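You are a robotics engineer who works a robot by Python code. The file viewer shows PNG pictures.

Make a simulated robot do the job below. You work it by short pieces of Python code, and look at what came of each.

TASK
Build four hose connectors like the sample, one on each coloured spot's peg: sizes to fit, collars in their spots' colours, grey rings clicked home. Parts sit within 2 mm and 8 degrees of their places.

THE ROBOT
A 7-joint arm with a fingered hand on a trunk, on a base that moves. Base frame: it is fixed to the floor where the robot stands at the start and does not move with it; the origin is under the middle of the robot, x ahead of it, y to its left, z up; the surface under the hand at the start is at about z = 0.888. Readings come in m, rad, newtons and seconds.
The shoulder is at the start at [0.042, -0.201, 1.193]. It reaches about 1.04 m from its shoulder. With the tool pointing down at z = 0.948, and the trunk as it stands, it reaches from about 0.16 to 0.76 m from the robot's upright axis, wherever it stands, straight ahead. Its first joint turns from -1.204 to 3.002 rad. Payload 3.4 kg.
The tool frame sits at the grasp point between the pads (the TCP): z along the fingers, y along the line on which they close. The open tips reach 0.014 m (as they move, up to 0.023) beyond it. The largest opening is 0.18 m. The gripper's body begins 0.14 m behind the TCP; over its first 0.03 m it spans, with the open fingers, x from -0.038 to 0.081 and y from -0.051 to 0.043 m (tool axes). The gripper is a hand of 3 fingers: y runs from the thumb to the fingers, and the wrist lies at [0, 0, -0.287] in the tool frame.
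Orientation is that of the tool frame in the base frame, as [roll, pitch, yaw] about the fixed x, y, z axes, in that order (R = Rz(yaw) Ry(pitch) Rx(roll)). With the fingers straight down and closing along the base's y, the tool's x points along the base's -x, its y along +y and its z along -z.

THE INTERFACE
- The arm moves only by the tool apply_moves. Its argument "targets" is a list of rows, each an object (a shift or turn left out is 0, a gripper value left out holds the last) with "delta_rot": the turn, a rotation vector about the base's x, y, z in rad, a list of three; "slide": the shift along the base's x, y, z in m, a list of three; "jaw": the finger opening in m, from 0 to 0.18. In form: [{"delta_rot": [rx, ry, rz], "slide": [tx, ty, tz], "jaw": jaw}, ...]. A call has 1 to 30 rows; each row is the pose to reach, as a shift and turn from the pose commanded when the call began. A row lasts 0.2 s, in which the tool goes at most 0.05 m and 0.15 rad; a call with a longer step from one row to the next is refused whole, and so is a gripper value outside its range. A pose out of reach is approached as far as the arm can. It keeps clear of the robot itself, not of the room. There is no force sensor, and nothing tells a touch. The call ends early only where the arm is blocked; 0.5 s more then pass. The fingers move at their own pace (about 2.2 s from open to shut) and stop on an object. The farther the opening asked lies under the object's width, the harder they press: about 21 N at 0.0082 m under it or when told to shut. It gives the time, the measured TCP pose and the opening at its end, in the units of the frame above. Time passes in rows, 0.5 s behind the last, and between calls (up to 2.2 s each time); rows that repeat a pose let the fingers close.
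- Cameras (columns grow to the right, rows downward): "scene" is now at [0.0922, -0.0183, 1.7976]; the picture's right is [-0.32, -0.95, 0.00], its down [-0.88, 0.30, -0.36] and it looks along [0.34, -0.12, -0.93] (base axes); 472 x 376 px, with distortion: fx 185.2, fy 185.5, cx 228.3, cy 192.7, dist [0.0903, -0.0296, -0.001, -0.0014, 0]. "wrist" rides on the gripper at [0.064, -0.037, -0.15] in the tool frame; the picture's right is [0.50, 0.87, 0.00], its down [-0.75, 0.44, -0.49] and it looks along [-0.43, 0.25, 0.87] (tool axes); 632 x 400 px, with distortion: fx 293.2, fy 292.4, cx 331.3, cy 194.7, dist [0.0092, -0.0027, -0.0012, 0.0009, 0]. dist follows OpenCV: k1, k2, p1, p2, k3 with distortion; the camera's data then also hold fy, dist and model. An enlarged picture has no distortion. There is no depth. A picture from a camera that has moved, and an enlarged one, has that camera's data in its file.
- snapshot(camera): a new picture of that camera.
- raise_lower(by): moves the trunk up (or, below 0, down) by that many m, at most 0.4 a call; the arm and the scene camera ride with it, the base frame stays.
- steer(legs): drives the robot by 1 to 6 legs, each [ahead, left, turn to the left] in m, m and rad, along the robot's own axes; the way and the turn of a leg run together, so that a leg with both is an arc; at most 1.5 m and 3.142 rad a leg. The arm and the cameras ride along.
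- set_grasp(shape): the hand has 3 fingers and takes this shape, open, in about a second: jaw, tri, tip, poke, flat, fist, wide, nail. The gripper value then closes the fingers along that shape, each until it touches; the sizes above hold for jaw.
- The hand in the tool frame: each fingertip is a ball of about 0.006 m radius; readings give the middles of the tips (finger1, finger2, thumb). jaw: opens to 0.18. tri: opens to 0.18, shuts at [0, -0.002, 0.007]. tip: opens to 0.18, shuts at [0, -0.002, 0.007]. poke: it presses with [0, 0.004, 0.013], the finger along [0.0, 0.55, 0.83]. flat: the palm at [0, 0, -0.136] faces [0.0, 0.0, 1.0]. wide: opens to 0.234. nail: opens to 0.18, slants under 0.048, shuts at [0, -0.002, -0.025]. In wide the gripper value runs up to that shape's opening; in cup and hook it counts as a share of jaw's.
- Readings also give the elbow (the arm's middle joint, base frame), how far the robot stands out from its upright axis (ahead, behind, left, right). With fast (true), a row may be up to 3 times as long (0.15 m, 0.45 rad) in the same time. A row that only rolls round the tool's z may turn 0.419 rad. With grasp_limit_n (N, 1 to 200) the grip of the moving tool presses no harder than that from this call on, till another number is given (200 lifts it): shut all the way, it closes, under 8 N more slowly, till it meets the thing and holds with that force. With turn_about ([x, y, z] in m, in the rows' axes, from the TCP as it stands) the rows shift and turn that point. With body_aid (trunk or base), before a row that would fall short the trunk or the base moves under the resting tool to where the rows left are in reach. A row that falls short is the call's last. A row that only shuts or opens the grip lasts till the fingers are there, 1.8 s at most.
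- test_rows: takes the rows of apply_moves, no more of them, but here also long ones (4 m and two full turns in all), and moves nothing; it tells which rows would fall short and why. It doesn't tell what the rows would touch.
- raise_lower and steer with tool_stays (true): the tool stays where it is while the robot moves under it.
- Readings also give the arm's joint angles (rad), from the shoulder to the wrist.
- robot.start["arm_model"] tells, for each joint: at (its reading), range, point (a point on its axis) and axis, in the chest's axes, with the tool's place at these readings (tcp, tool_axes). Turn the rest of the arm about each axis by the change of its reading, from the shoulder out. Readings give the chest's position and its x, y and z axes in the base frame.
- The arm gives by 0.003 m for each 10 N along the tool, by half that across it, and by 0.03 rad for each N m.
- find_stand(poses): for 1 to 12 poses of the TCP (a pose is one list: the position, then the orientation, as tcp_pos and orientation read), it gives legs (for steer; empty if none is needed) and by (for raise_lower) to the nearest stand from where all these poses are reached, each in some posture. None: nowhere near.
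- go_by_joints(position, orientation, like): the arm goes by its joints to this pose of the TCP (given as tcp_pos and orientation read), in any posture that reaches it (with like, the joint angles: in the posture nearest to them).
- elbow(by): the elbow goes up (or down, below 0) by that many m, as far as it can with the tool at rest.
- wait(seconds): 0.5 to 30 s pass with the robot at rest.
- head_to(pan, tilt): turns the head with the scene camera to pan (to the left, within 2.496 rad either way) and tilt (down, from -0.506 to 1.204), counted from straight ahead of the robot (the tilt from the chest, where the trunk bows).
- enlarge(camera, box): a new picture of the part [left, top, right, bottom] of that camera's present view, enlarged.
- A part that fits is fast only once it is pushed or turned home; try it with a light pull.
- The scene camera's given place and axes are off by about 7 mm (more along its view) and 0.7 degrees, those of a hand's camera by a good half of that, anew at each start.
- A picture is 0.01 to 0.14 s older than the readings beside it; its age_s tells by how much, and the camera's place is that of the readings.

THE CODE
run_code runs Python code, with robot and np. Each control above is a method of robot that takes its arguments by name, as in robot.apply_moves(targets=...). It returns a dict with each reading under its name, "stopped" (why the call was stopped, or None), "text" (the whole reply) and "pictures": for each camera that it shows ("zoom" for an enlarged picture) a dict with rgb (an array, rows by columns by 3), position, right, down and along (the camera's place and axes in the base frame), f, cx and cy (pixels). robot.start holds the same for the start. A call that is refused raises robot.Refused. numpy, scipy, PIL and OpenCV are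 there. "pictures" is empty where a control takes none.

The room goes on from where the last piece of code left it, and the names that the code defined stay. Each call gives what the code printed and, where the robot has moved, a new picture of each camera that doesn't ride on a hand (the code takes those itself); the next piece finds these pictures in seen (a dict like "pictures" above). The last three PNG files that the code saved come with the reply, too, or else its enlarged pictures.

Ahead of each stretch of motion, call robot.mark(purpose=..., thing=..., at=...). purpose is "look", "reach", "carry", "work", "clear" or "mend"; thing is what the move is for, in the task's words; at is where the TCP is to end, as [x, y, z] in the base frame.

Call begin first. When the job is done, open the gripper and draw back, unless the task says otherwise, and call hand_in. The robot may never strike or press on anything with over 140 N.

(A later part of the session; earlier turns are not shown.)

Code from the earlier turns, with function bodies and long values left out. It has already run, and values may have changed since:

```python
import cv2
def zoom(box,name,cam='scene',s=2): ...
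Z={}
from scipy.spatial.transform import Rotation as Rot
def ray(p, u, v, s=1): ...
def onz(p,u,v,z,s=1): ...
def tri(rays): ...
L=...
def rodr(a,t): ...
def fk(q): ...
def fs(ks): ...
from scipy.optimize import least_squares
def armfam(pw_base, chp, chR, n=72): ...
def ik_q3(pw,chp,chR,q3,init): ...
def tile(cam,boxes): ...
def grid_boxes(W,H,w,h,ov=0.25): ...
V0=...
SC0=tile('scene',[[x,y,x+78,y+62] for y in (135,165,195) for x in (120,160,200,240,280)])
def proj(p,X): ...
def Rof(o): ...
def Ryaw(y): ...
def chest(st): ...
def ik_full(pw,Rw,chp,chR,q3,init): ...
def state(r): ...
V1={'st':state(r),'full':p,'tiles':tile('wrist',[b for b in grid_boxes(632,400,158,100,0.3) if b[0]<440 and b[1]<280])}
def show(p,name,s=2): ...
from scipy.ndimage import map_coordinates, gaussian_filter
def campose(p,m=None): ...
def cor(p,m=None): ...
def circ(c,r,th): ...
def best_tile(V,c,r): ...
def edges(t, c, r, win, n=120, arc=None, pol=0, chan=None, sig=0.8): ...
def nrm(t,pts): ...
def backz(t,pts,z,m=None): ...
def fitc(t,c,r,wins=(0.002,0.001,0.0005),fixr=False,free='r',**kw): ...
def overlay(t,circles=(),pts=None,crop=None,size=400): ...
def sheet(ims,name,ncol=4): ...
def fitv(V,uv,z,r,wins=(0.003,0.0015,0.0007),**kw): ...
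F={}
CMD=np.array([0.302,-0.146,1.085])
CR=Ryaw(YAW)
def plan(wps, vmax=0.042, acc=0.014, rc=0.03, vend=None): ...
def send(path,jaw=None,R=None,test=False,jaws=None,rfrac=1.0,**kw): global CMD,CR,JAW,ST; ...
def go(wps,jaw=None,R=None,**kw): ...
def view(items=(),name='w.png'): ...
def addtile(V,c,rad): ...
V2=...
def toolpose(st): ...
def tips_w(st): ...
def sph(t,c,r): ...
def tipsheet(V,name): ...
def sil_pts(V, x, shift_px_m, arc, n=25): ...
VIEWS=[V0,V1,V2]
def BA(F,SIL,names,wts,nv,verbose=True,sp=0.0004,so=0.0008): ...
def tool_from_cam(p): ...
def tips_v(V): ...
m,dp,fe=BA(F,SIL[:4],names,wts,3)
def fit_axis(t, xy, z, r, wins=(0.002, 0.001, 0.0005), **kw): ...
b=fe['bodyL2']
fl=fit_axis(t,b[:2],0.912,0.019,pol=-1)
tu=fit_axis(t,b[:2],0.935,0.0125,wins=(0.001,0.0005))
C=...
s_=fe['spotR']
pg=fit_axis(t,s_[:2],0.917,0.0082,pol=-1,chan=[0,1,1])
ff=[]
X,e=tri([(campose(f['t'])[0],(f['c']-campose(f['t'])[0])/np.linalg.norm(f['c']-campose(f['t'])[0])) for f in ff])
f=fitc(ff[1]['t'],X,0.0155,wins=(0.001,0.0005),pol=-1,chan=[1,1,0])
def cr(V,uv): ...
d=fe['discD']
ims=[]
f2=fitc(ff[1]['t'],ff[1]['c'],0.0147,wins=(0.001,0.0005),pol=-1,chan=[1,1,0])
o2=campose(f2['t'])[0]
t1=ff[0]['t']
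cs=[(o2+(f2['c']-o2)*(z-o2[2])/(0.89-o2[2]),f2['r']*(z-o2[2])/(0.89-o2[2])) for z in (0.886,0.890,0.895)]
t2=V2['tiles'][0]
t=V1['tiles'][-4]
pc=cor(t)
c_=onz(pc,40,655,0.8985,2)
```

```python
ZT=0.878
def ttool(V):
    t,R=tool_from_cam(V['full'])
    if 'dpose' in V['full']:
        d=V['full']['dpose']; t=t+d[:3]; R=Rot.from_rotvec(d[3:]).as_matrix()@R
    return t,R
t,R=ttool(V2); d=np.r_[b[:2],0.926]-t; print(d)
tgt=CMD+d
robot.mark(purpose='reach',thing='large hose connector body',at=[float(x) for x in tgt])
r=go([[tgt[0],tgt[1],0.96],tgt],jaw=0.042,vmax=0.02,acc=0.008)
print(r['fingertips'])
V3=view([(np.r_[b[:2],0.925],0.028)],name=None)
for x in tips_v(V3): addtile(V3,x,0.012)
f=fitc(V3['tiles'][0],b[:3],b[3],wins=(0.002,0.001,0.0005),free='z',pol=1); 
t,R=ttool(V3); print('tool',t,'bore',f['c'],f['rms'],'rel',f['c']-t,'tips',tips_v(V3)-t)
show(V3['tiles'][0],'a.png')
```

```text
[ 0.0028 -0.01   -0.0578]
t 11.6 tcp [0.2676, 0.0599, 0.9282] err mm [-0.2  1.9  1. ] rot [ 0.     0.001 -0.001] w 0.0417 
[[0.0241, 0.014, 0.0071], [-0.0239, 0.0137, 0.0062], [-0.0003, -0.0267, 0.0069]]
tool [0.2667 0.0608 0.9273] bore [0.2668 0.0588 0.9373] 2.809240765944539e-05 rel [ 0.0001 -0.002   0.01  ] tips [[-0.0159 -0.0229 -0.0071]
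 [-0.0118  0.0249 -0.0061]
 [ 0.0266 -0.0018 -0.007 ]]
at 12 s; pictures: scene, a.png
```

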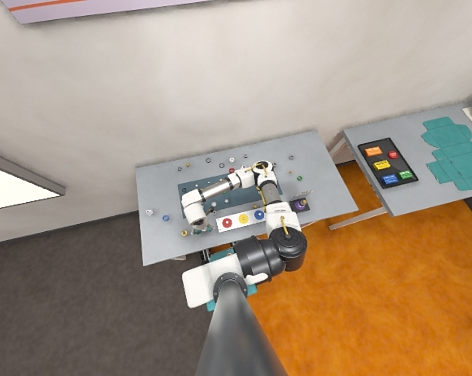

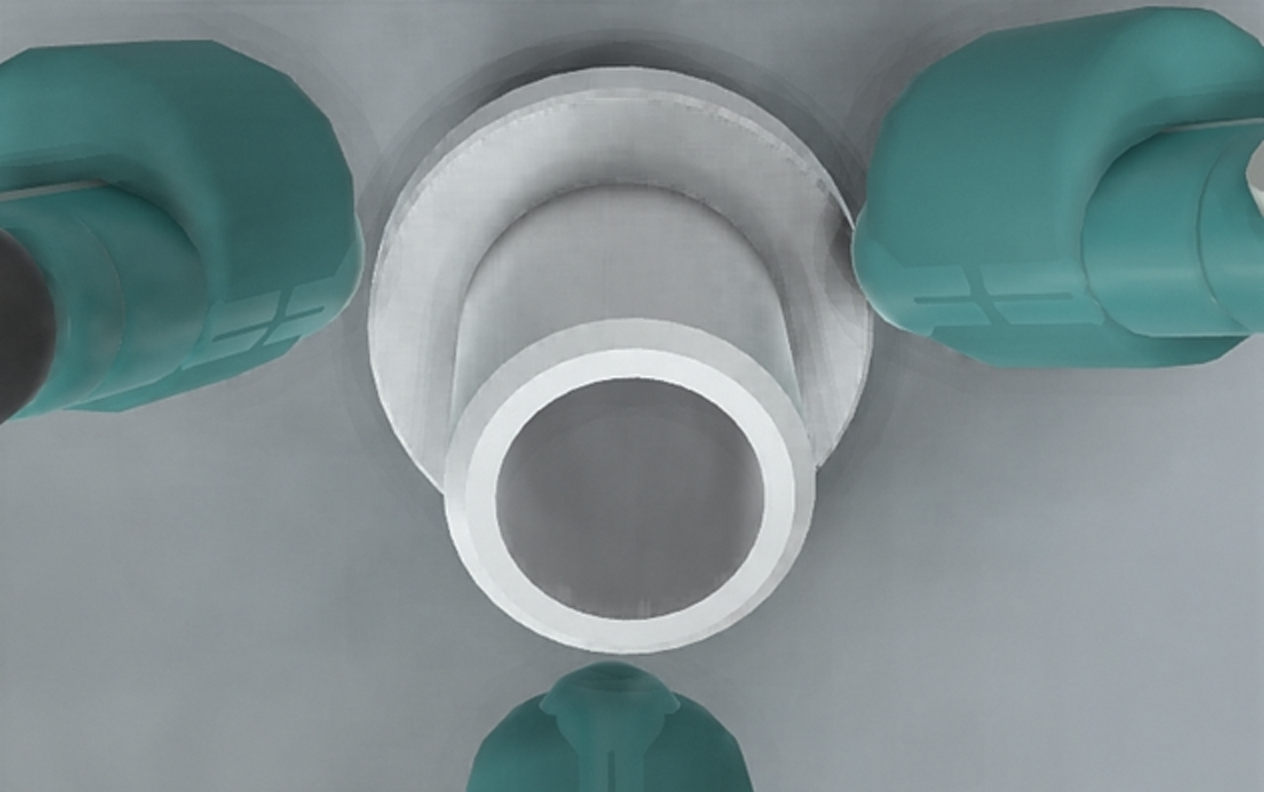

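```python
c=CMD+[0,-0.002,0]
r=send([c,c,c,c],jaws=[0.036,0.030,0.017,0.017])
print(r['fingertips'])
V4=view([(np.r_[b[:2],0.925],0.028)],name=None)
def body_pose(V,top,rb=0.0089,rf=0.0195,dz=0.0291,tile=0,name=None):
    t=V['tiles'][tile]
    f=fitc(t,top,rb,wins=(0.003,0.0015,0.0007,0.0004),free='z',pol=1)
    tt,R=ttool(V)
    g=fitc(t,f['c']-[0,0,dz],rf,wins=(0.001,0.0005,0.0003),fixr=True,arc=(np.radians(-150),np.radians(20)))
    print('top rel tool',(f['c']-tt)*1000,'flange rel top',(g['c']-f['c'])*1000,'n',f['n'],g['n'],'rms',round(f['rms']*1e3,3),round(g['rms']*1e3,3))
    if name: sheet([overlay(t,[(f['c'],rb),(g['c'],rf)],crop=1.8,size=800)],name,1)
    return f,g
_=body_pose(V3,b[:3]); f,g=body_pose(V4,b[:3],name='b.png')
```

```text
t 13.2 tcp [0.2676, 0.0564, 0.9282] err mm [-0.2  0.4  1. ] rot [ 0.     0.001 -0.001] w 0.0278 
[[0.0114, 0.0084, 0.0057], [-0.0124, 0.0082, 0.0049], [0.0004, -0.0167, 0.0053]]
top rel tool [ 0.1914 -2.2479 10.6243] flange rel top [ -0.0858   0.3085 -29.1   ] n 120 93 rms 0.03 0.059
top rel tool [ 1.205   0.7894 10.9223] flange rel top [  0.3724   0.6069 -29.1   ] n 120 53 rms 0.057 0.057
at 13 s; pictures: scene, b.png
```

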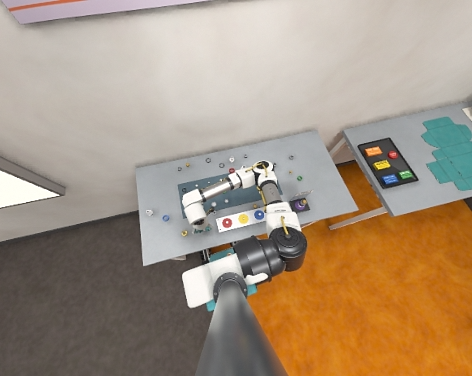

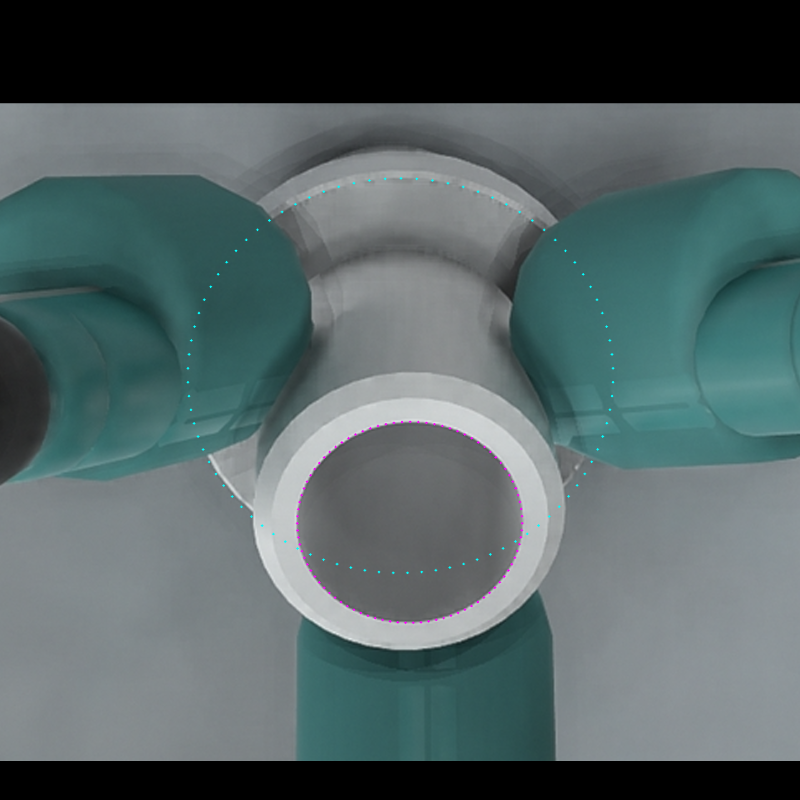

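```python
SP={k:fe['spot'+k][:3].copy() for k in 'RYBG'}
tgt=np.r_[SP['R'][:2]-[0.0013,0.0012],0.975]
robot.mark(purpose='carry',thing='large hose connector body to the red peg',at=[float(tgt[0]),float(tgt[1]),0.946])
r=go([[CMD[0],CMD[1],0.988],[tgt[0],tgt[1],0.988],tgt],rc=0.025)
print(r['fingertips'])
V5=view([(CMD+[0,0,-0.003],0.028),(SP['R'],0.04),(SP['Y'],0.04)])
f,g=body_pose(V5,CMD+[0.001,0.001,0.010])
show(V5['tiles'][1],'a.png')
```

```text
t 15.4 tcp [0.2519, -0.0816, 0.9744] err mm [ 0.5  0.  -0.6] rot [-0.003  0.002 -0.001] w 0.0278 
[[0.0136, 0.0066, 0.0064], [-0.0116, 0.0076, 0.0062], [0.0002, -0.0175, 0.0053]]
top rel tool [ 1.8844  0.4305 10.911 ] flange rel top [  0.1551   0.6218 -29.1   ] n 120 54 rms 0.048 0.05
at 15 s; pictures: scene, w.png, a.png
```

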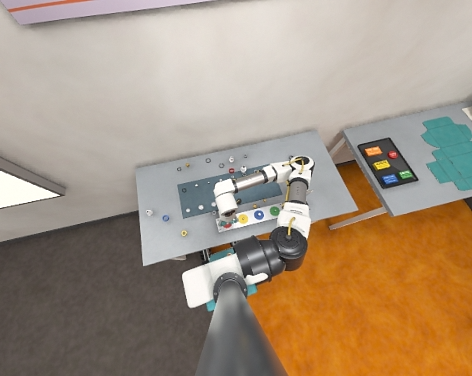

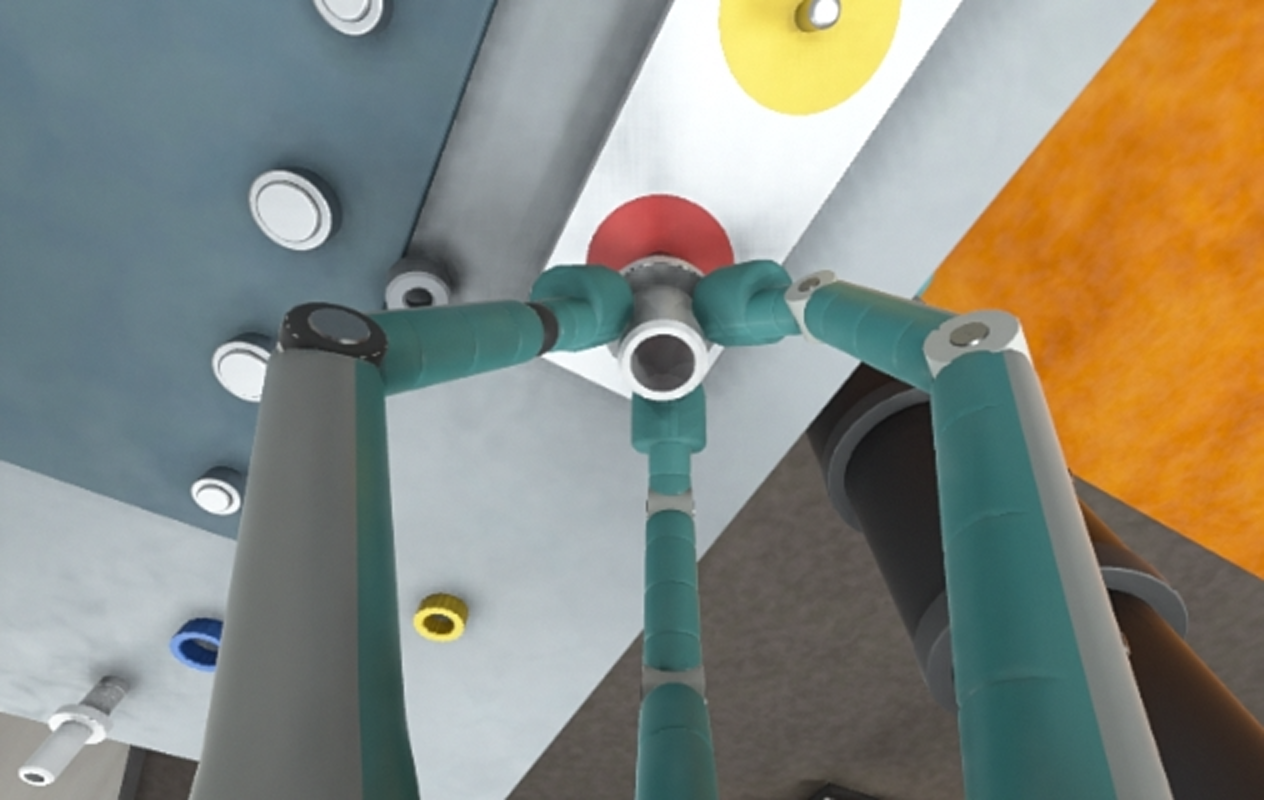

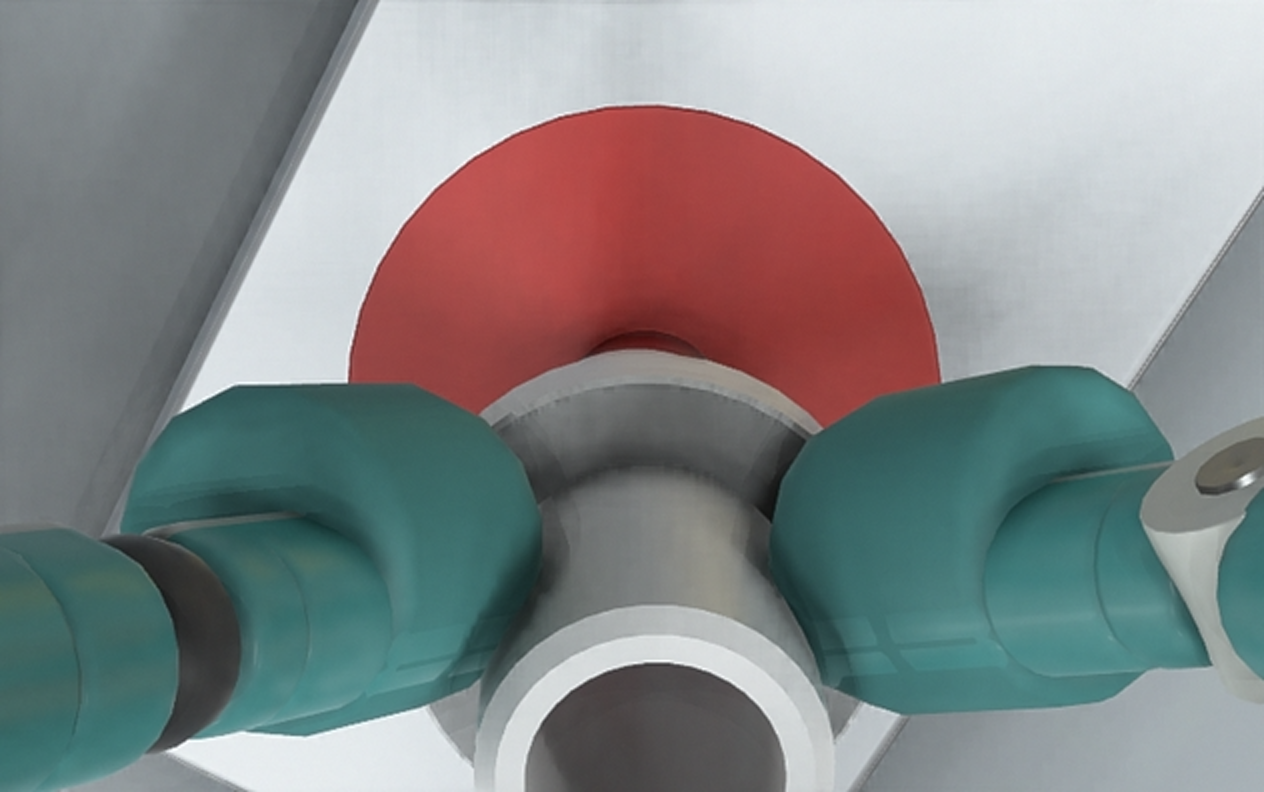

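```python
MAP={('spot'+k):(SP[k],0.030) for k in 'RYBG'}
def set_dpose(V,d):
    for t in V['tiles']+[V['full']]: t['dpose']=np.array(d)
def localize(V,feats,wins=(0.004,0.0015,0.0006,0.0004),so=0.0015,sp=0.002,verbose=True):
    # feats: list of (c,r,kw,sigma)
    d=np.array(V['full'].get('dpose',np.zeros(6)))
    for w in wins:
        set_dpose(V,d); obs=[]
        for c,r_,kw,sg in feats:
            t=best_tile(V,c,r_); pts,st=edges(t,c,r_,w,**kw)
            if len(pts)>5:
                k=st>0.3*np.percentile(st,80); obs.append((t,pts[k],c,r_,sg))
        def res(x):
            out=[x[:3]/sp,x[3:]/so]
            for t,pts,c,r_,sg in obs:
                tt=dict(t);tt['dpose']=x; X=backz(tt,pts,c[2]); e=(np.hypot(X[:,0]-c[0],X[:,1]-c[1])-r_)
                fs=w/5; out.append(np.sign(e)*np.sqrt(np.log1p((e/fs)**2))*fs/sg)
            return np.concatenate(out)
        s=least_squares(res,d,x_scale=1e-3); d=s.x
    set_dpose(V,d)
    info=[]
    for t,pts,c,r_,sg in obs:
        X=backz(t,pts,c[2]); e=np.abs(np.hypot(X[:,0]-c[0],X[:,1]-c[1])-r_); info.append((int((e<0.00015).sum()),round(float(np.median(e))*1e3,3)))
    if verbose: print('dpose',np.round(d*1000,2),'sd',np.round(np.sqrt(np.diag(np.linalg.inv(s.jac.T@s.jac)))*1000,2),info)
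    return d
CH={'R':[0,1,1],'Y':[0,0,1],'B':[1,0,0],'G':[1,0,1]}
def spotf(k,arc=None): return (SP[k],0.030,dict(pol=1,chan=CH[k],arc=None if arc is None else np.radians(arc)),0.0003)
localize(V5,[spotf('R',(-145,25)),spotf('Y')])
t,R=ttool(V5); print('tool',t,'cmd',CMD,Rot.from_matrix(R@CR.T).as_rotvec())
def body_pose(V,top,rb=0.0089,rf=0.0195,dz=0.0347,tile=0,name=None,arc=(-100,-25)):
    t=V['tiles'][tile]
    f=fitc(t,top,rb,wins=(0.003,0.0015,0.0007,0.0004),free='z',pol=1)
    tt,R=ttool(V)
    g=fitc(t,f['c']-[0,0,dz],rf,wins=(0.0012,0.0006,0.0003),fixr=True,arc=np.radians(arc))
    print('top',f['c'],'rel tool',(f['c']-tt)*1000,'flange rel top',(g['c']-f['c'])*1000,'n',f['n'],g['n'],'rms',round(f['rms']*1e3,3),round(g['rms']*1e3,3))
    return f,g
f3,g3=body_pose(V3,b[:3],arc=(-95,-35))
f,g=body_pose(V5,CMD+[0.001,0.001,0.010],arc=(-95,-35))
sheet([overlay(f3['t'],[(f3['c'],0.0089),(g3['c'],0.0195)],g3['pts'],crop=1.5,size=800),overlay(f['t'],[(f['c'],0.0089),(g['c'],0.0195),(SP['R'],0.0083)],g['pts'],crop=1.5,size=800)],'b.png',2)
print('peg',SP['R'])
```

```text
dpose [ 1.08 -1.09  0.06 -0.18 -0.07  0.2 ] sd [0.34 0.34 0.36 1.45 1.46 0.86] [(114, 0.047), (62, 0.049)]
tool [ 0.2514 -0.0821  0.9745] cmd [ 0.2514 -0.0816  0.975 ] [-0.0035  0.0036 -0.0021]
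top [0.2669 0.0586 0.9379] rel tool [ 0.1914 -2.2479 10.6243] flange rel top [ -0.0603   0.3335 -34.7   ] n 120 120 rms 0.03 0.035
top [ 0.2533 -0.0817  0.9854] rel tool [ 1.8807  0.4    10.8956] flange rel top [  0.5775  -0.0581 -34.7   ] n 120 91 rms 0.048 0.05
peg [ 0.2527 -0.0804  0.8988]
at 15 s; pictures: b.png
```

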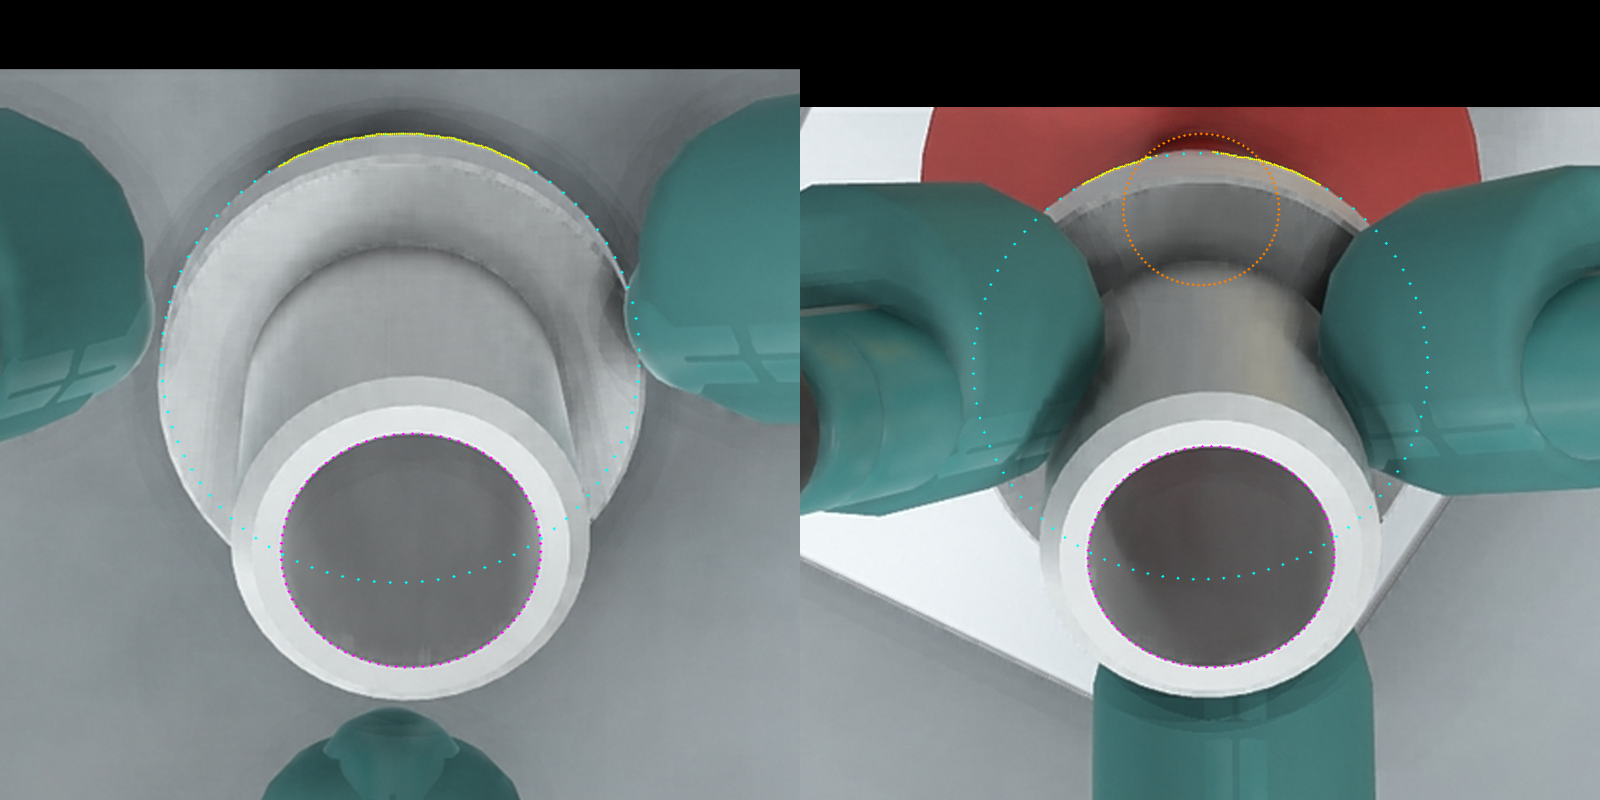

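```python
c=CMD+[-0.0015,0.0019,-0.005]
r=send([CMD+[-0.0012,0.0015,-0.002],c])
def hover_body(k,nb,rb=0.0089,rf=0.0195,H=0.0584,dz=0.0347,bias=(-0.00006,0.00033),rel=0.010):
    V=view([(CMD+[0,0,-0.003],0.028),(SP[k],0.04)]+([(SP[nb],0.04)] if nb else []),name=None)
    localize(V,[spotf(k,(-145,25))]+([spotf(nb)] if nb else []))
    t,R=ttool(V); print('tool',t,'cmd',CMD,Rot.from_matrix(R@CR.T).as_rotvec())
    f,g=body_pose(V,t+[0.001,0.001,rel],rb=rb,rf=rf,dz=dz,arc=(-95,-35))
    tl=((g['c']-f['c'])[:2]-bias)/dz; foot=np.r_[f['c'][:2]+tl*H,f['c'][2]-H]
    print('tilt deg',np.degrees(tl),'foot-peg mm',(foot-SP[k])*1000,'top-peg',(f['c']-SP[k])*1000)
    sheet([overlay(f['t'],[(f['c'],rb),(g['c'],rf),(SP[k],0.030)],g['pts'],crop=1.6,size=800)],'b.png',1)
    return V,foot,f
V6,foot,f=hover_body('R','Y')
```

```text
t 16.2 tcp [0.2504, -0.0795, 0.9715] err mm [0.5 0.2 1.5] rot [-0.004 -0.    -0.001] w 0.0277 
dpose [-0.2  -2.08 -1.15 -0.42  0.15 -0.51] sd [0.34 0.34 0.36 1.45 1.47 0.88] [(115, 0.043), (57, 0.054)]
tool [ 0.2504 -0.0805  0.9706] cmd [ 0.2499 -0.0797  0.97  ] [-0.0016  0.0006 -0.0025]
top [ 0.2526 -0.0803  0.9815] rel tool [ 2.2579  0.2532 10.9547] flange rel top [  0.5429   0.0384 -34.7   ] n 120 99 rms 0.044 0.05
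tilt deg [ 0.9955 -0.4814] foot-peg mm [ 0.9185 -0.3277 24.3052] top-peg [-0.0962  0.163  82.7052]
at 16 s; pictures: scene, b.png
```

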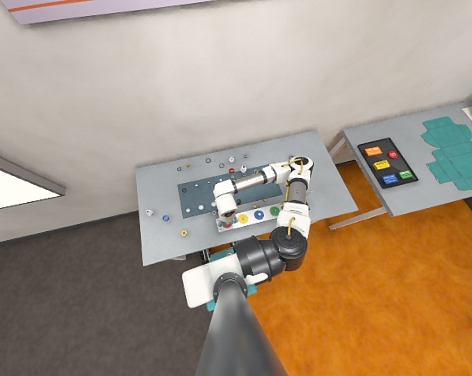

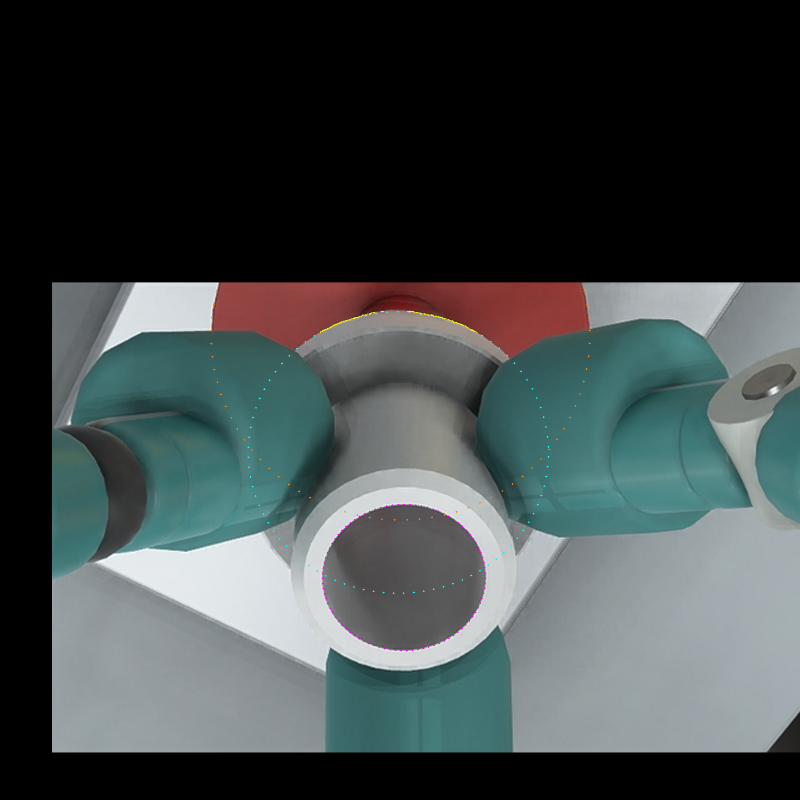

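```python
c0=CMD.copy()
r=send([c0+[-0.0008,0.0002,-0.002],c0+[-0.0009,0.0002,-0.006],c0+[-0.0008,0.0002,-0.012],c0+[-0.0006,0.0001,-0.019],c0+[-0.0005,0.0001,-0.0235],c0+[-0.0005,0.0001,-0.0245]])
print(r['fingertips'])
V7,foot,f=hover_body('R',None)
```

```text
t 17.6 tcp [0.2495, -0.081, 0.9463] err mm [ 0.1 -1.4  0.8] rot [-0.003  0.002 -0.001] w 0.0278 
[[0.0121, 0.0071, 0.0055], [-0.0123, 0.0065, 0.0057], [0.0002, -0.0175, 0.0053]]
dpose [-0.31 -1.9   0.64 -0.2   0.04  0.04] sd [0.32 0.33 0.88 1.48 1.48 1.5 ] [(98, 0.044)]
tool [ 0.2494 -0.0813  0.9467] cmd [ 0.2494 -0.0796  0.9455] [-0.002   0.0027  0.0001]
top [ 0.2523 -0.0813  0.9585] rel tool [ 2.9206  0.0125 11.8069] flange rel top [  0.0173   0.2973 -34.7   ] n 120 120 rms 0.027 0.036
tilt deg [ 0.1276 -0.0539] foot-peg mm [-0.2767 -0.907   1.272 ] top-peg [-0.4068 -0.852  59.672 ]
at 18 s; pictures: scene, b.png
```

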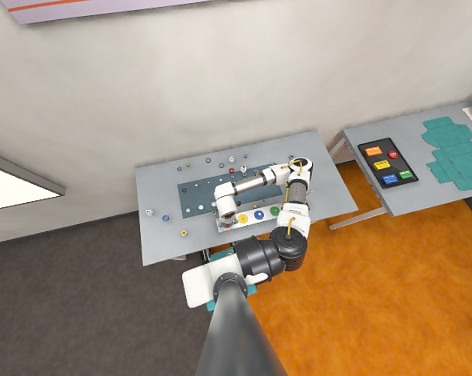

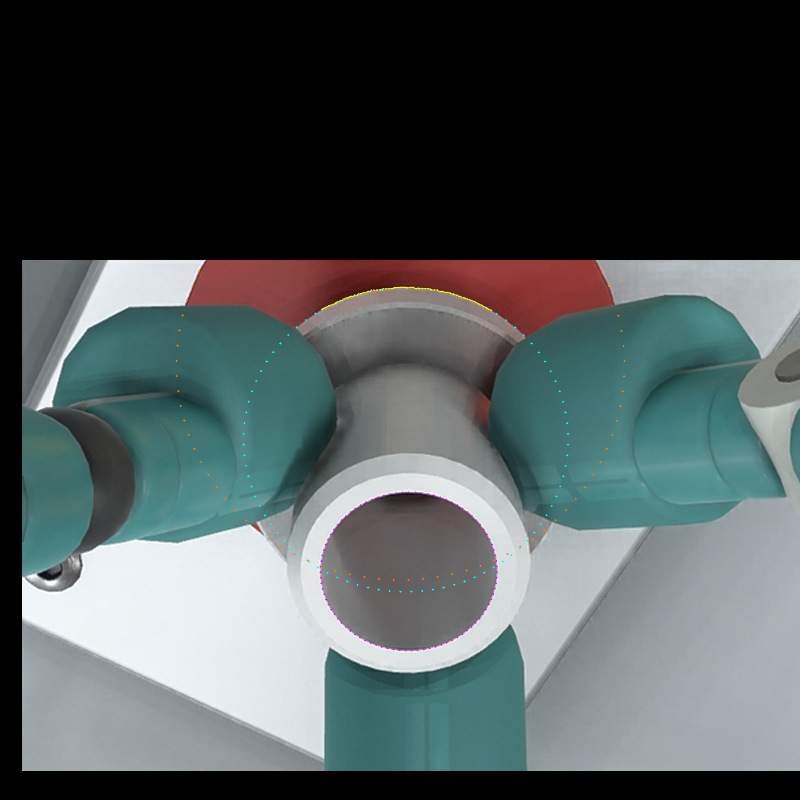

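```python
def on_thumb(V,u,v,x=0.0):
    o,d=ray(cor(V['full']),u,v,2); t,R=ttool(V); o=R.T@(o-t); d=R.T@d
    return o+d*(x-o[0])/d[0]
for nm,V,pts in (('0.055',V2,[(495,302,0.008),(282,320,0.01),(480,268,0.0),(520,238,0.0),(225,315,0.0),(215,400,0)]),('0.028',V5,[(545,328,0.008),(335,328,0.01),(533,290,0),(575,267,0)])):
    print(nm,[np.round(on_thumb(V,*p_)*1000,1) for p_ in pts])
# calibrate the start scene view on known features
obs=[('board',196,440,SP['R']),('board',385,392,SP['Y']),('board',570,345,SP['B']),('board',752,299,SP['G']),('ll',810,119,fe['discA'][:3]),('ll',617,166,fe['discB'][:3]),('ll',421,213,fe['discC'][:3]),('ll',222,260,fe['discD'][:3]),('ll',453,520,b[:3])]
def scor(p,x):
    R=Rot.from_rotvec(x[3:]).as_matrix(); q=dict(p); q.update(position=p['position']+x[:3],right=R@p['right'],down=R@p['down'],along=R@p['along']); return q
def res(x): return np.concatenate([(proj(scor(Z[z],x),X)[0]-[(u+.5)/2-.5,(v+.5)/2-.5])/0.5 for z,u,v,X in obs]+[x[:3]/0.007,x[3:]/0.012])
s=least_squares(res,np.zeros(6),x_scale=1e-3); SX=s.x; print(SX*1000,np.round(s.fun,1))
HT={'body':0.9364,'red':0.8895,'gre':0.8895,'blu':0.8895,'yel':0.8895,'oL':0.880,'oS':0.880,'cap':0.903,'grey':0.894,'peg':0.92}
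P={}
for k,(z,u,v,h) in L.items():
    hs=[HT[a] for a in HT if k.startswith(a)]
    if hs: P[k]=onz(scor(Z[z],SX),u,v,hs[-1],2)
w0={'bodyL1':('w1',503,338),'bodyS1':('w1',488,690),'redL':('w1',727,398),'greyS1':('w1',80,408),'oL1':('w1',773,603),'capB':('w2',752,675),'capC':('w2',418,563),'greenS':('w3',552,78),'greyL1':('w3',797,703)}
for k in P:
    e=''
    if k in w0:
        z,u,v=w0[k]; Z[z]['dpose']=V0['full']['dpose']; zz,uu,vv,_=L[k]
        e=tri([ray(cor(Z[z]),u,v,2),ray(scor(Z[zz],SX),uu,vv,2)])
    print(k,P[k],e)
P['greyL2']=onz(cor(Z['w3']),366,545,0.894,2);print(P['greyL2'])
```

```text
0.055 [array([  8. , -46.3, -42.1]), array([ 10. , -67. , -81.4]), array([  0. , -55. , -11.3]), array([ -0. , -52. ,  23.5]), array([ -0. , -78.2, -71.9]), array([  0. , -68.8, -89.2])]
0.028 [array([  8. , -35.1, -42.3]), array([ 10. , -61.7, -77.8]), array([  0. , -41.2,  -8. ]), array([  0. , -33.6,  24.3])]
[-0.5448  2.259  -3.6039  0.6909 -1.1532  9.0787] [-0.2 -0.9 -0.3 -0.5  0.  -0.2 -0.3 -0.1  0.7  0.7  0.6  0.1 -0.2 -0.4 -0.1 -0.1 -0.5  0.9 -0.1  0.3 -0.5  0.1 -0.1  0.8]
bodyL1 [ 0.5595 -0.2962  0.9364] (array([ 0.5539, -0.2931,  0.9454]), [0.0005932359803924284, 0.0005932359803923516])
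bodyS1 [ 0.6499 -0.2453  0.9364] (array([ 0.649 , -0.2449,  0.9375]), [0.00014502766890474916, 0.00014502766890459604])
redL [ 0.5852 -0.223   0.8895] (array([ 0.5813, -0.2215,  0.8949]), [0.000866787240258348, 0.0008667872402584876])
redS [ 0.4523 -0.2878  0.8895] 
greenL [ 0.4644 -0.1268  0.8895] 
greyS1 [ 0.6592 -0.3486  0.894 ] (array([ 0.66  , -0.3491,  0.892 ]), [0.0004222880897501591, 0.0004222880897500595])
greyL1 [ 0.5327 -0.5105  0.894 ] (array([ 0.5317, -0.5097,  0.895 ]), [0.0004267189448814949, 0.00042671894488143994])
oL1 [ 0.6443 -0.1705  0.88  ] (array([ 0.6424, -0.1699,  0.8813]), [0.0009323560158221633, 0.0009323560158221365])
oL2 [ 0.7108 -0.0945  0.88  ] 
oS1 [0.7056 0.1075 0.88  ] 
oS2 [0.5467 0.114  0.88  ] 
capA [0.7099 0.0461 0.903 ] 
capB [ 0.298  -0.2752  0.903 ] (array([ 0.2988, -0.2767,  0.8982]), [0.0003384415139655753, 0.00033844151396555337])
capC [ 0.3137 -0.3468  0.903 ] (array([ 0.3147, -0.3484,  0.8986]), [6.074551446738094e-05, 6.0745514467162294e-05])
capD [ 0.4424 -0.5793  0.903 ] 
greenS [ 0.3882 -0.6253  0.8895] (array([ 0.3894, -0.629 ,  0.8844]), [0.0005595928371561938, 0.000559592837156238])
greyS2 [ 0.3394 -0.0255  0.894 ] 
bodyL2 [0.2671 0.0566 0.9364] 
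yellowS [0.2776 0.1753 0.8895] 
blueL [0.4011 0.2591 0.8895] 
bodyS2 [0.4556 0.3363 0.9364] 
pegR [ 0.2522 -0.0801  0.92  ] 
pegY [ 0.2451 -0.1798  0.92  ] 
pegB [ 0.2376 -0.2792  0.92  ] 
pegG [ 0.2298 -0.3789  0.92  ] 
[ 0.5476 -0.6461  0.894 ]
at 18 s; pictures: none, as the robot has not moved
```

```python
def crop(V,c,rad,size=500,circles=()):
    t=best_tile(V,np.array(c),rad); pc=cor(t); uv=proj(pc,c)[0]; h=rad*t['f']/np.dot(np.array(c)-pc['position'],pc['along'])
    k=size/(2*h); M=np.array([[k,0,size/2-uv[0]*k],[0,k,size/2-uv[1]*k]])
    im=cv2.warpAffine(t['rgb'],M,(size,size),flags=cv2.INTER_CUBIC).copy()
    cols=[(255,0,255),(0,255,255),(255,128,0),(0,255,0),(255,255,0),(0,0,255),(255,0,0)]
    for i,cc in enumerate(circles):
        X=circ(cc[0],cc[1],np.linspace(0,2*np.pi,60,endpoint=False)) if isinstance(cc,tuple) else cc
        for a in proj(pc,X)*k+M[:,2]: cv2.circle(im,(int(a[0]*16),int(a[1]*16)),20,cols[i%7],-1,cv2.LINE_AA,4)
    return im
VS0={'tiles':[]}
for t in SC0:
    q=scor(t,SX); q['scene']=True; VS0['tiles'].append(q)
ims=[crop(V0,P[k],0.04) for k in('oS2','redL','capA','oS1')]+[crop(VS0,P[k],0.04) for k in('oS2','redL','capA','greyS2')]+[crop(V1,P['greyS2'],0.04),crop(V1,P['greenL'],0.04),crop(V0,P['redS'],0.04),crop(V0,P['bodyL1']-[0,0,0.02],0.05)]
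sheet(ims,'c.png',4)
```

```text
at 18 s; pictures: c.png
```

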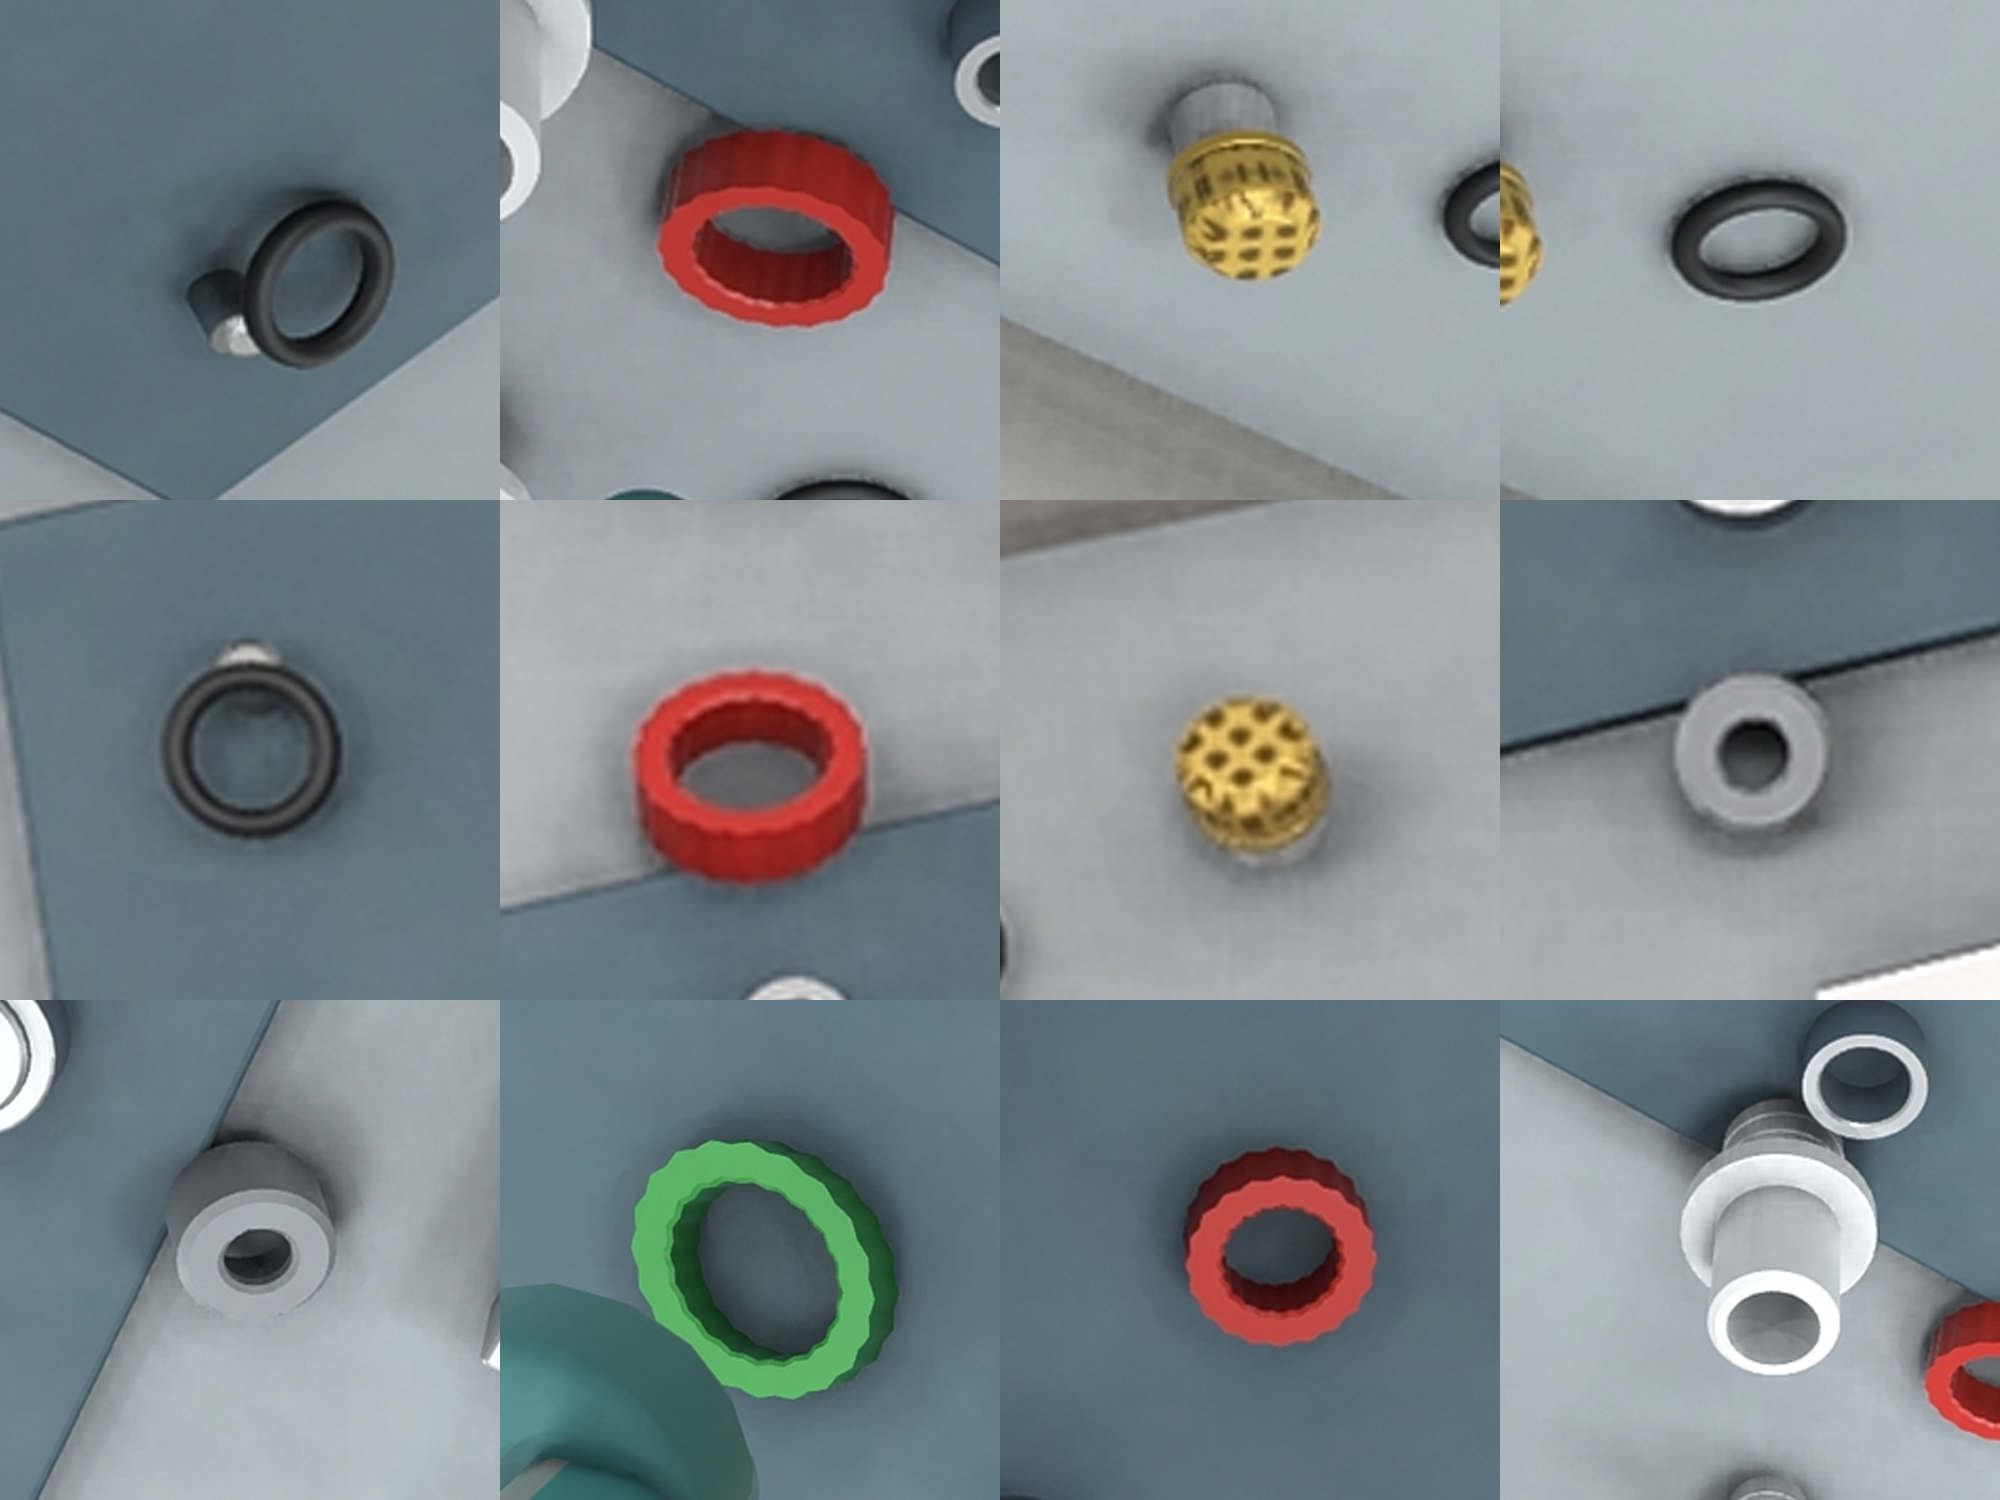

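```python
def basis(tl):
    n=np.array([tl[0],tl[1],1.]);n/=np.linalg.norm(n); R=Rot.from_rotvec(np.cross([0,0,1],n)/max(1e-9,np.linalg.norm(np.cross([0,0,1],n)))*np.arccos(np.clip(n[2],-1,1))).as_matrix(); return R
def circ(c,r,th,tl=None):
    if tl is None and len(c)==5: tl=c[3:]
    X=np.c_[r*np.cos(th),r*np.sin(th),np.zeros(len(th))]
    if tl is not None: X=X@basis(tl).T
    return X+np.array(c[:3])
_e=edges
def edges(t,c,r,win,n=120,arc=None,pol=0,chan=None,sig=0.8,mask=True):
    th=np.linspace(0,2*np.pi,n,endpoint=False) if arc is None else np.linspace(arc[0],arc[1],n)
    pc=cor(t); uv=proj(pc,circ(c,r,th)); tg=proj(pc,circ(c,r,th+1e-3))-uv
    nr=np.c_[tg[:,1],-tg[:,0]]; nr/=np.linalg.norm(nr,axis=1)[:,None]
    out=proj(pc,circ(c,r*1.01,th))-uv; nr*=np.sign((nr*out).sum(1))[:,None]
    wpx=max(2.0,win*t['f']/np.dot(np.array(c[:3])-pc['position'],pc['along']))
    s=np.arange(-wpx-1,wpx+1.01,0.25)
    rgb=t['rgb'].astype(np.float32); im=rgb
    if chan is not None: im=(im@np.array(chan,np.float32))[...,None]
    im=gaussian_filter(im,(sig,sig,0))
    U=uv[:,0,None]+nr[:,0,None]*s; Vv=uv[:,1,None]+nr[:,1,None]*s
    prof=np.stack([map_coordinates(im[...,k],[Vv,U],order=1,mode='nearest') for k in range(im.shape[2])],-1)
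    g=(prof[:,8:]-prof[:,:-8])/2; ss=s[4:-4]
    G=np.linalg.norm(g,axis=2) if pol==0 else pol*g.mean(2)
    i=G.argmax(1); ok=(i>0)&(i<len(ss)-1); st=G[np.arange(n),i]
    H,W=im.shape[:2]; pts=uv+nr*ss[i][:,None]
    ok&=(pts[:,0]>3)&(pts[:,0]<W-4)&(pts[:,1]>3)&(pts[:,1]<H-4)&(st>1.5)
    if mask:
        if 'teal' not in t:
            q=gaussian_filter(rgb,(1.2,1.2,0)); m_=(q[...,1]>1.55*q[...,0])&(q[...,2]>1.4*q[...,0])&(np.abs(q[...,1]-q[...,2])<0.17*q[...,1])&(q[...,1]>25)
            m_=cv2.morphologyEx(m_.astype(np.uint8),cv2.MORPH_OPEN,np.ones((9,9),np.uint8))
            t['teal']=cv2.dilate(m_,np.ones((9,9),np.uint8))
        ok&=t['teal'][np.clip(pts[:,1].round().astype(int),0,H-1),np.clip(pts[:,0].round().astype(int),0,W-1)]==0
    return pts[ok],st[ok]
def ring_res(t,pts,c5,r,dz=0):
    o,R=campose(t); d=nrm(t,pts)@R.T; B=basis(c5[3:]); n=B[:,2]; c=np.array(c5[:3])+n*dz
    X=o+d*(((c-o)@n)/(d@n))[:,None]; return np.linalg.norm(X-c,axis=1)-r
def fit3(obs,c5,rs,freer=(),free=(0,1,2,3,4),wins=(0.003,0.0015,0.0008,0.0005),verbose=True,dzs=None,freedz=()):
    # obs: (tile, index of radius, index of dz or None, kw); rs radii; dzs offsets along the axis
    c5=np.array(c5,float); rs=np.array(rs,float); dzs=np.array([0.] if dzs is None else dzs,float); free=list(free); freer=list(freer); freedz=list(freedz)
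    def mk(x):
        c=c5.copy(); c[free]=x[:len(free)]; r_=rs.copy(); r_[freer]=x[len(free):len(free)+len(freer)]; d_=dzs.copy(); d_[freedz]=x[len(free)+len(freer):]; return c,r_,d_
    for w in wins:
        E=[]
        for t,ri,di,kw in obs:
            cc=c5.copy(); cc[:3]+=basis(c5[3:])[:,2]*dzs[di]; pts,st=edges(t,cc,rs[ri],w,**kw)
            if len(pts): pts=pts[st>0.2*np.percentile(st,75)]
            E.append(pts)
        def res(x):
            c,r_,d_=mk(x); return np.concatenate([ring_res(t,p_,c,r_[ri],d_[di]) for (t,ri,di,kw),p_ in zip(obs,E) if len(p_)])
        x0=np.r_[c5[free],rs[freer],dzs[freedz]]; xs=np.r_[np.array([1e-3,1e-3,1e-3,0.05,0.05])[free],np.full(len(freer)+len(freedz),1e-3)]
        s=least_squares(res,x0,loss='cauchy',f_scale=max(w/5,0.0001),x_scale=xs); c5,rs,dzs=mk(s.x)
    if verbose: print('c',c5[:3],'tilt deg',np.round(np.degrees(np.arctan(c5[3:])),1),'r',np.round(rs*1e3,2),'dz',np.round(dzs*1e3,2),'med',round(float(np.median(np.abs(s.fun)))*1e3,3),'n',[len(e) for e in E])
    return c5,rs,dzs
def cc(c5,r,dz=0): return circ(np.r_[c5[:3]+basis(c5[3:])[:,2]*dz,c5[3:]],r,np.linspace(0,2*np.pi,60,endpoint=False))
c=[0.583,-0.222,0.893,0.24,-0.02]
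ta,tb=best_tile(V0,np.array(c[:3]),0.025),best_tile(VS0,np.array(c[:3]),0.025)
kw=dict(pol=-1,chan=[1,-0.5,-0.5]); ki=dict(pol=1,chan=[1,-0.5,-0.5])
cR,rR,_=fit3([(ta,0,0,kw),(tb,0,0,kw),(ta,1,0,ki),(tb,1,0,ki)],c,[0.0193,0.0135],freer=(0,1),wins=(0.002,0.0015,0.001))
ims=[crop(V,cR[:3],0.035,600,[cc(cR,rR[0]),cc(cR,rR[1]),cc(cR,rR[0],-0.0115)]) for V in (V0,VS0)]
# small socket beside it
so=tri([ray(cor(Z['w1']),890,277,2),ray(scor(Z['ur'],SX),247,433,2)]); print('socket small',so, tri([ray(cor(Z['w1']),589,107,2),ray(scor(Z['ur'],SX),406,398,2)]),'pin',tri([ray(cor(Z['w1']),1161,420,2),ray(scor(Z['ur'],SX),87,473,2)]))
sheet(ims,'a.png',2)
```

```text
c [ 0.582  -0.2215  0.8939] tilt deg [15.8 -0.6] r [18.33 12.82] dz [0.] med 0.277 n [109, 106, 120, 120]
socket small (array([ 0.5294, -0.211 ,  0.9004]), [0.0003142285573741795, 0.0003142285573740765]) (array([ 0.5231, -0.2909,  0.9007]), [0.00019318316730781984, 0.0001931831673077621]) pin (array([ 0.5354, -0.1313,  0.8961]), [0.0002595520205573126, 0.00025955202055755715])
at 18 s; pictures: a.png
```

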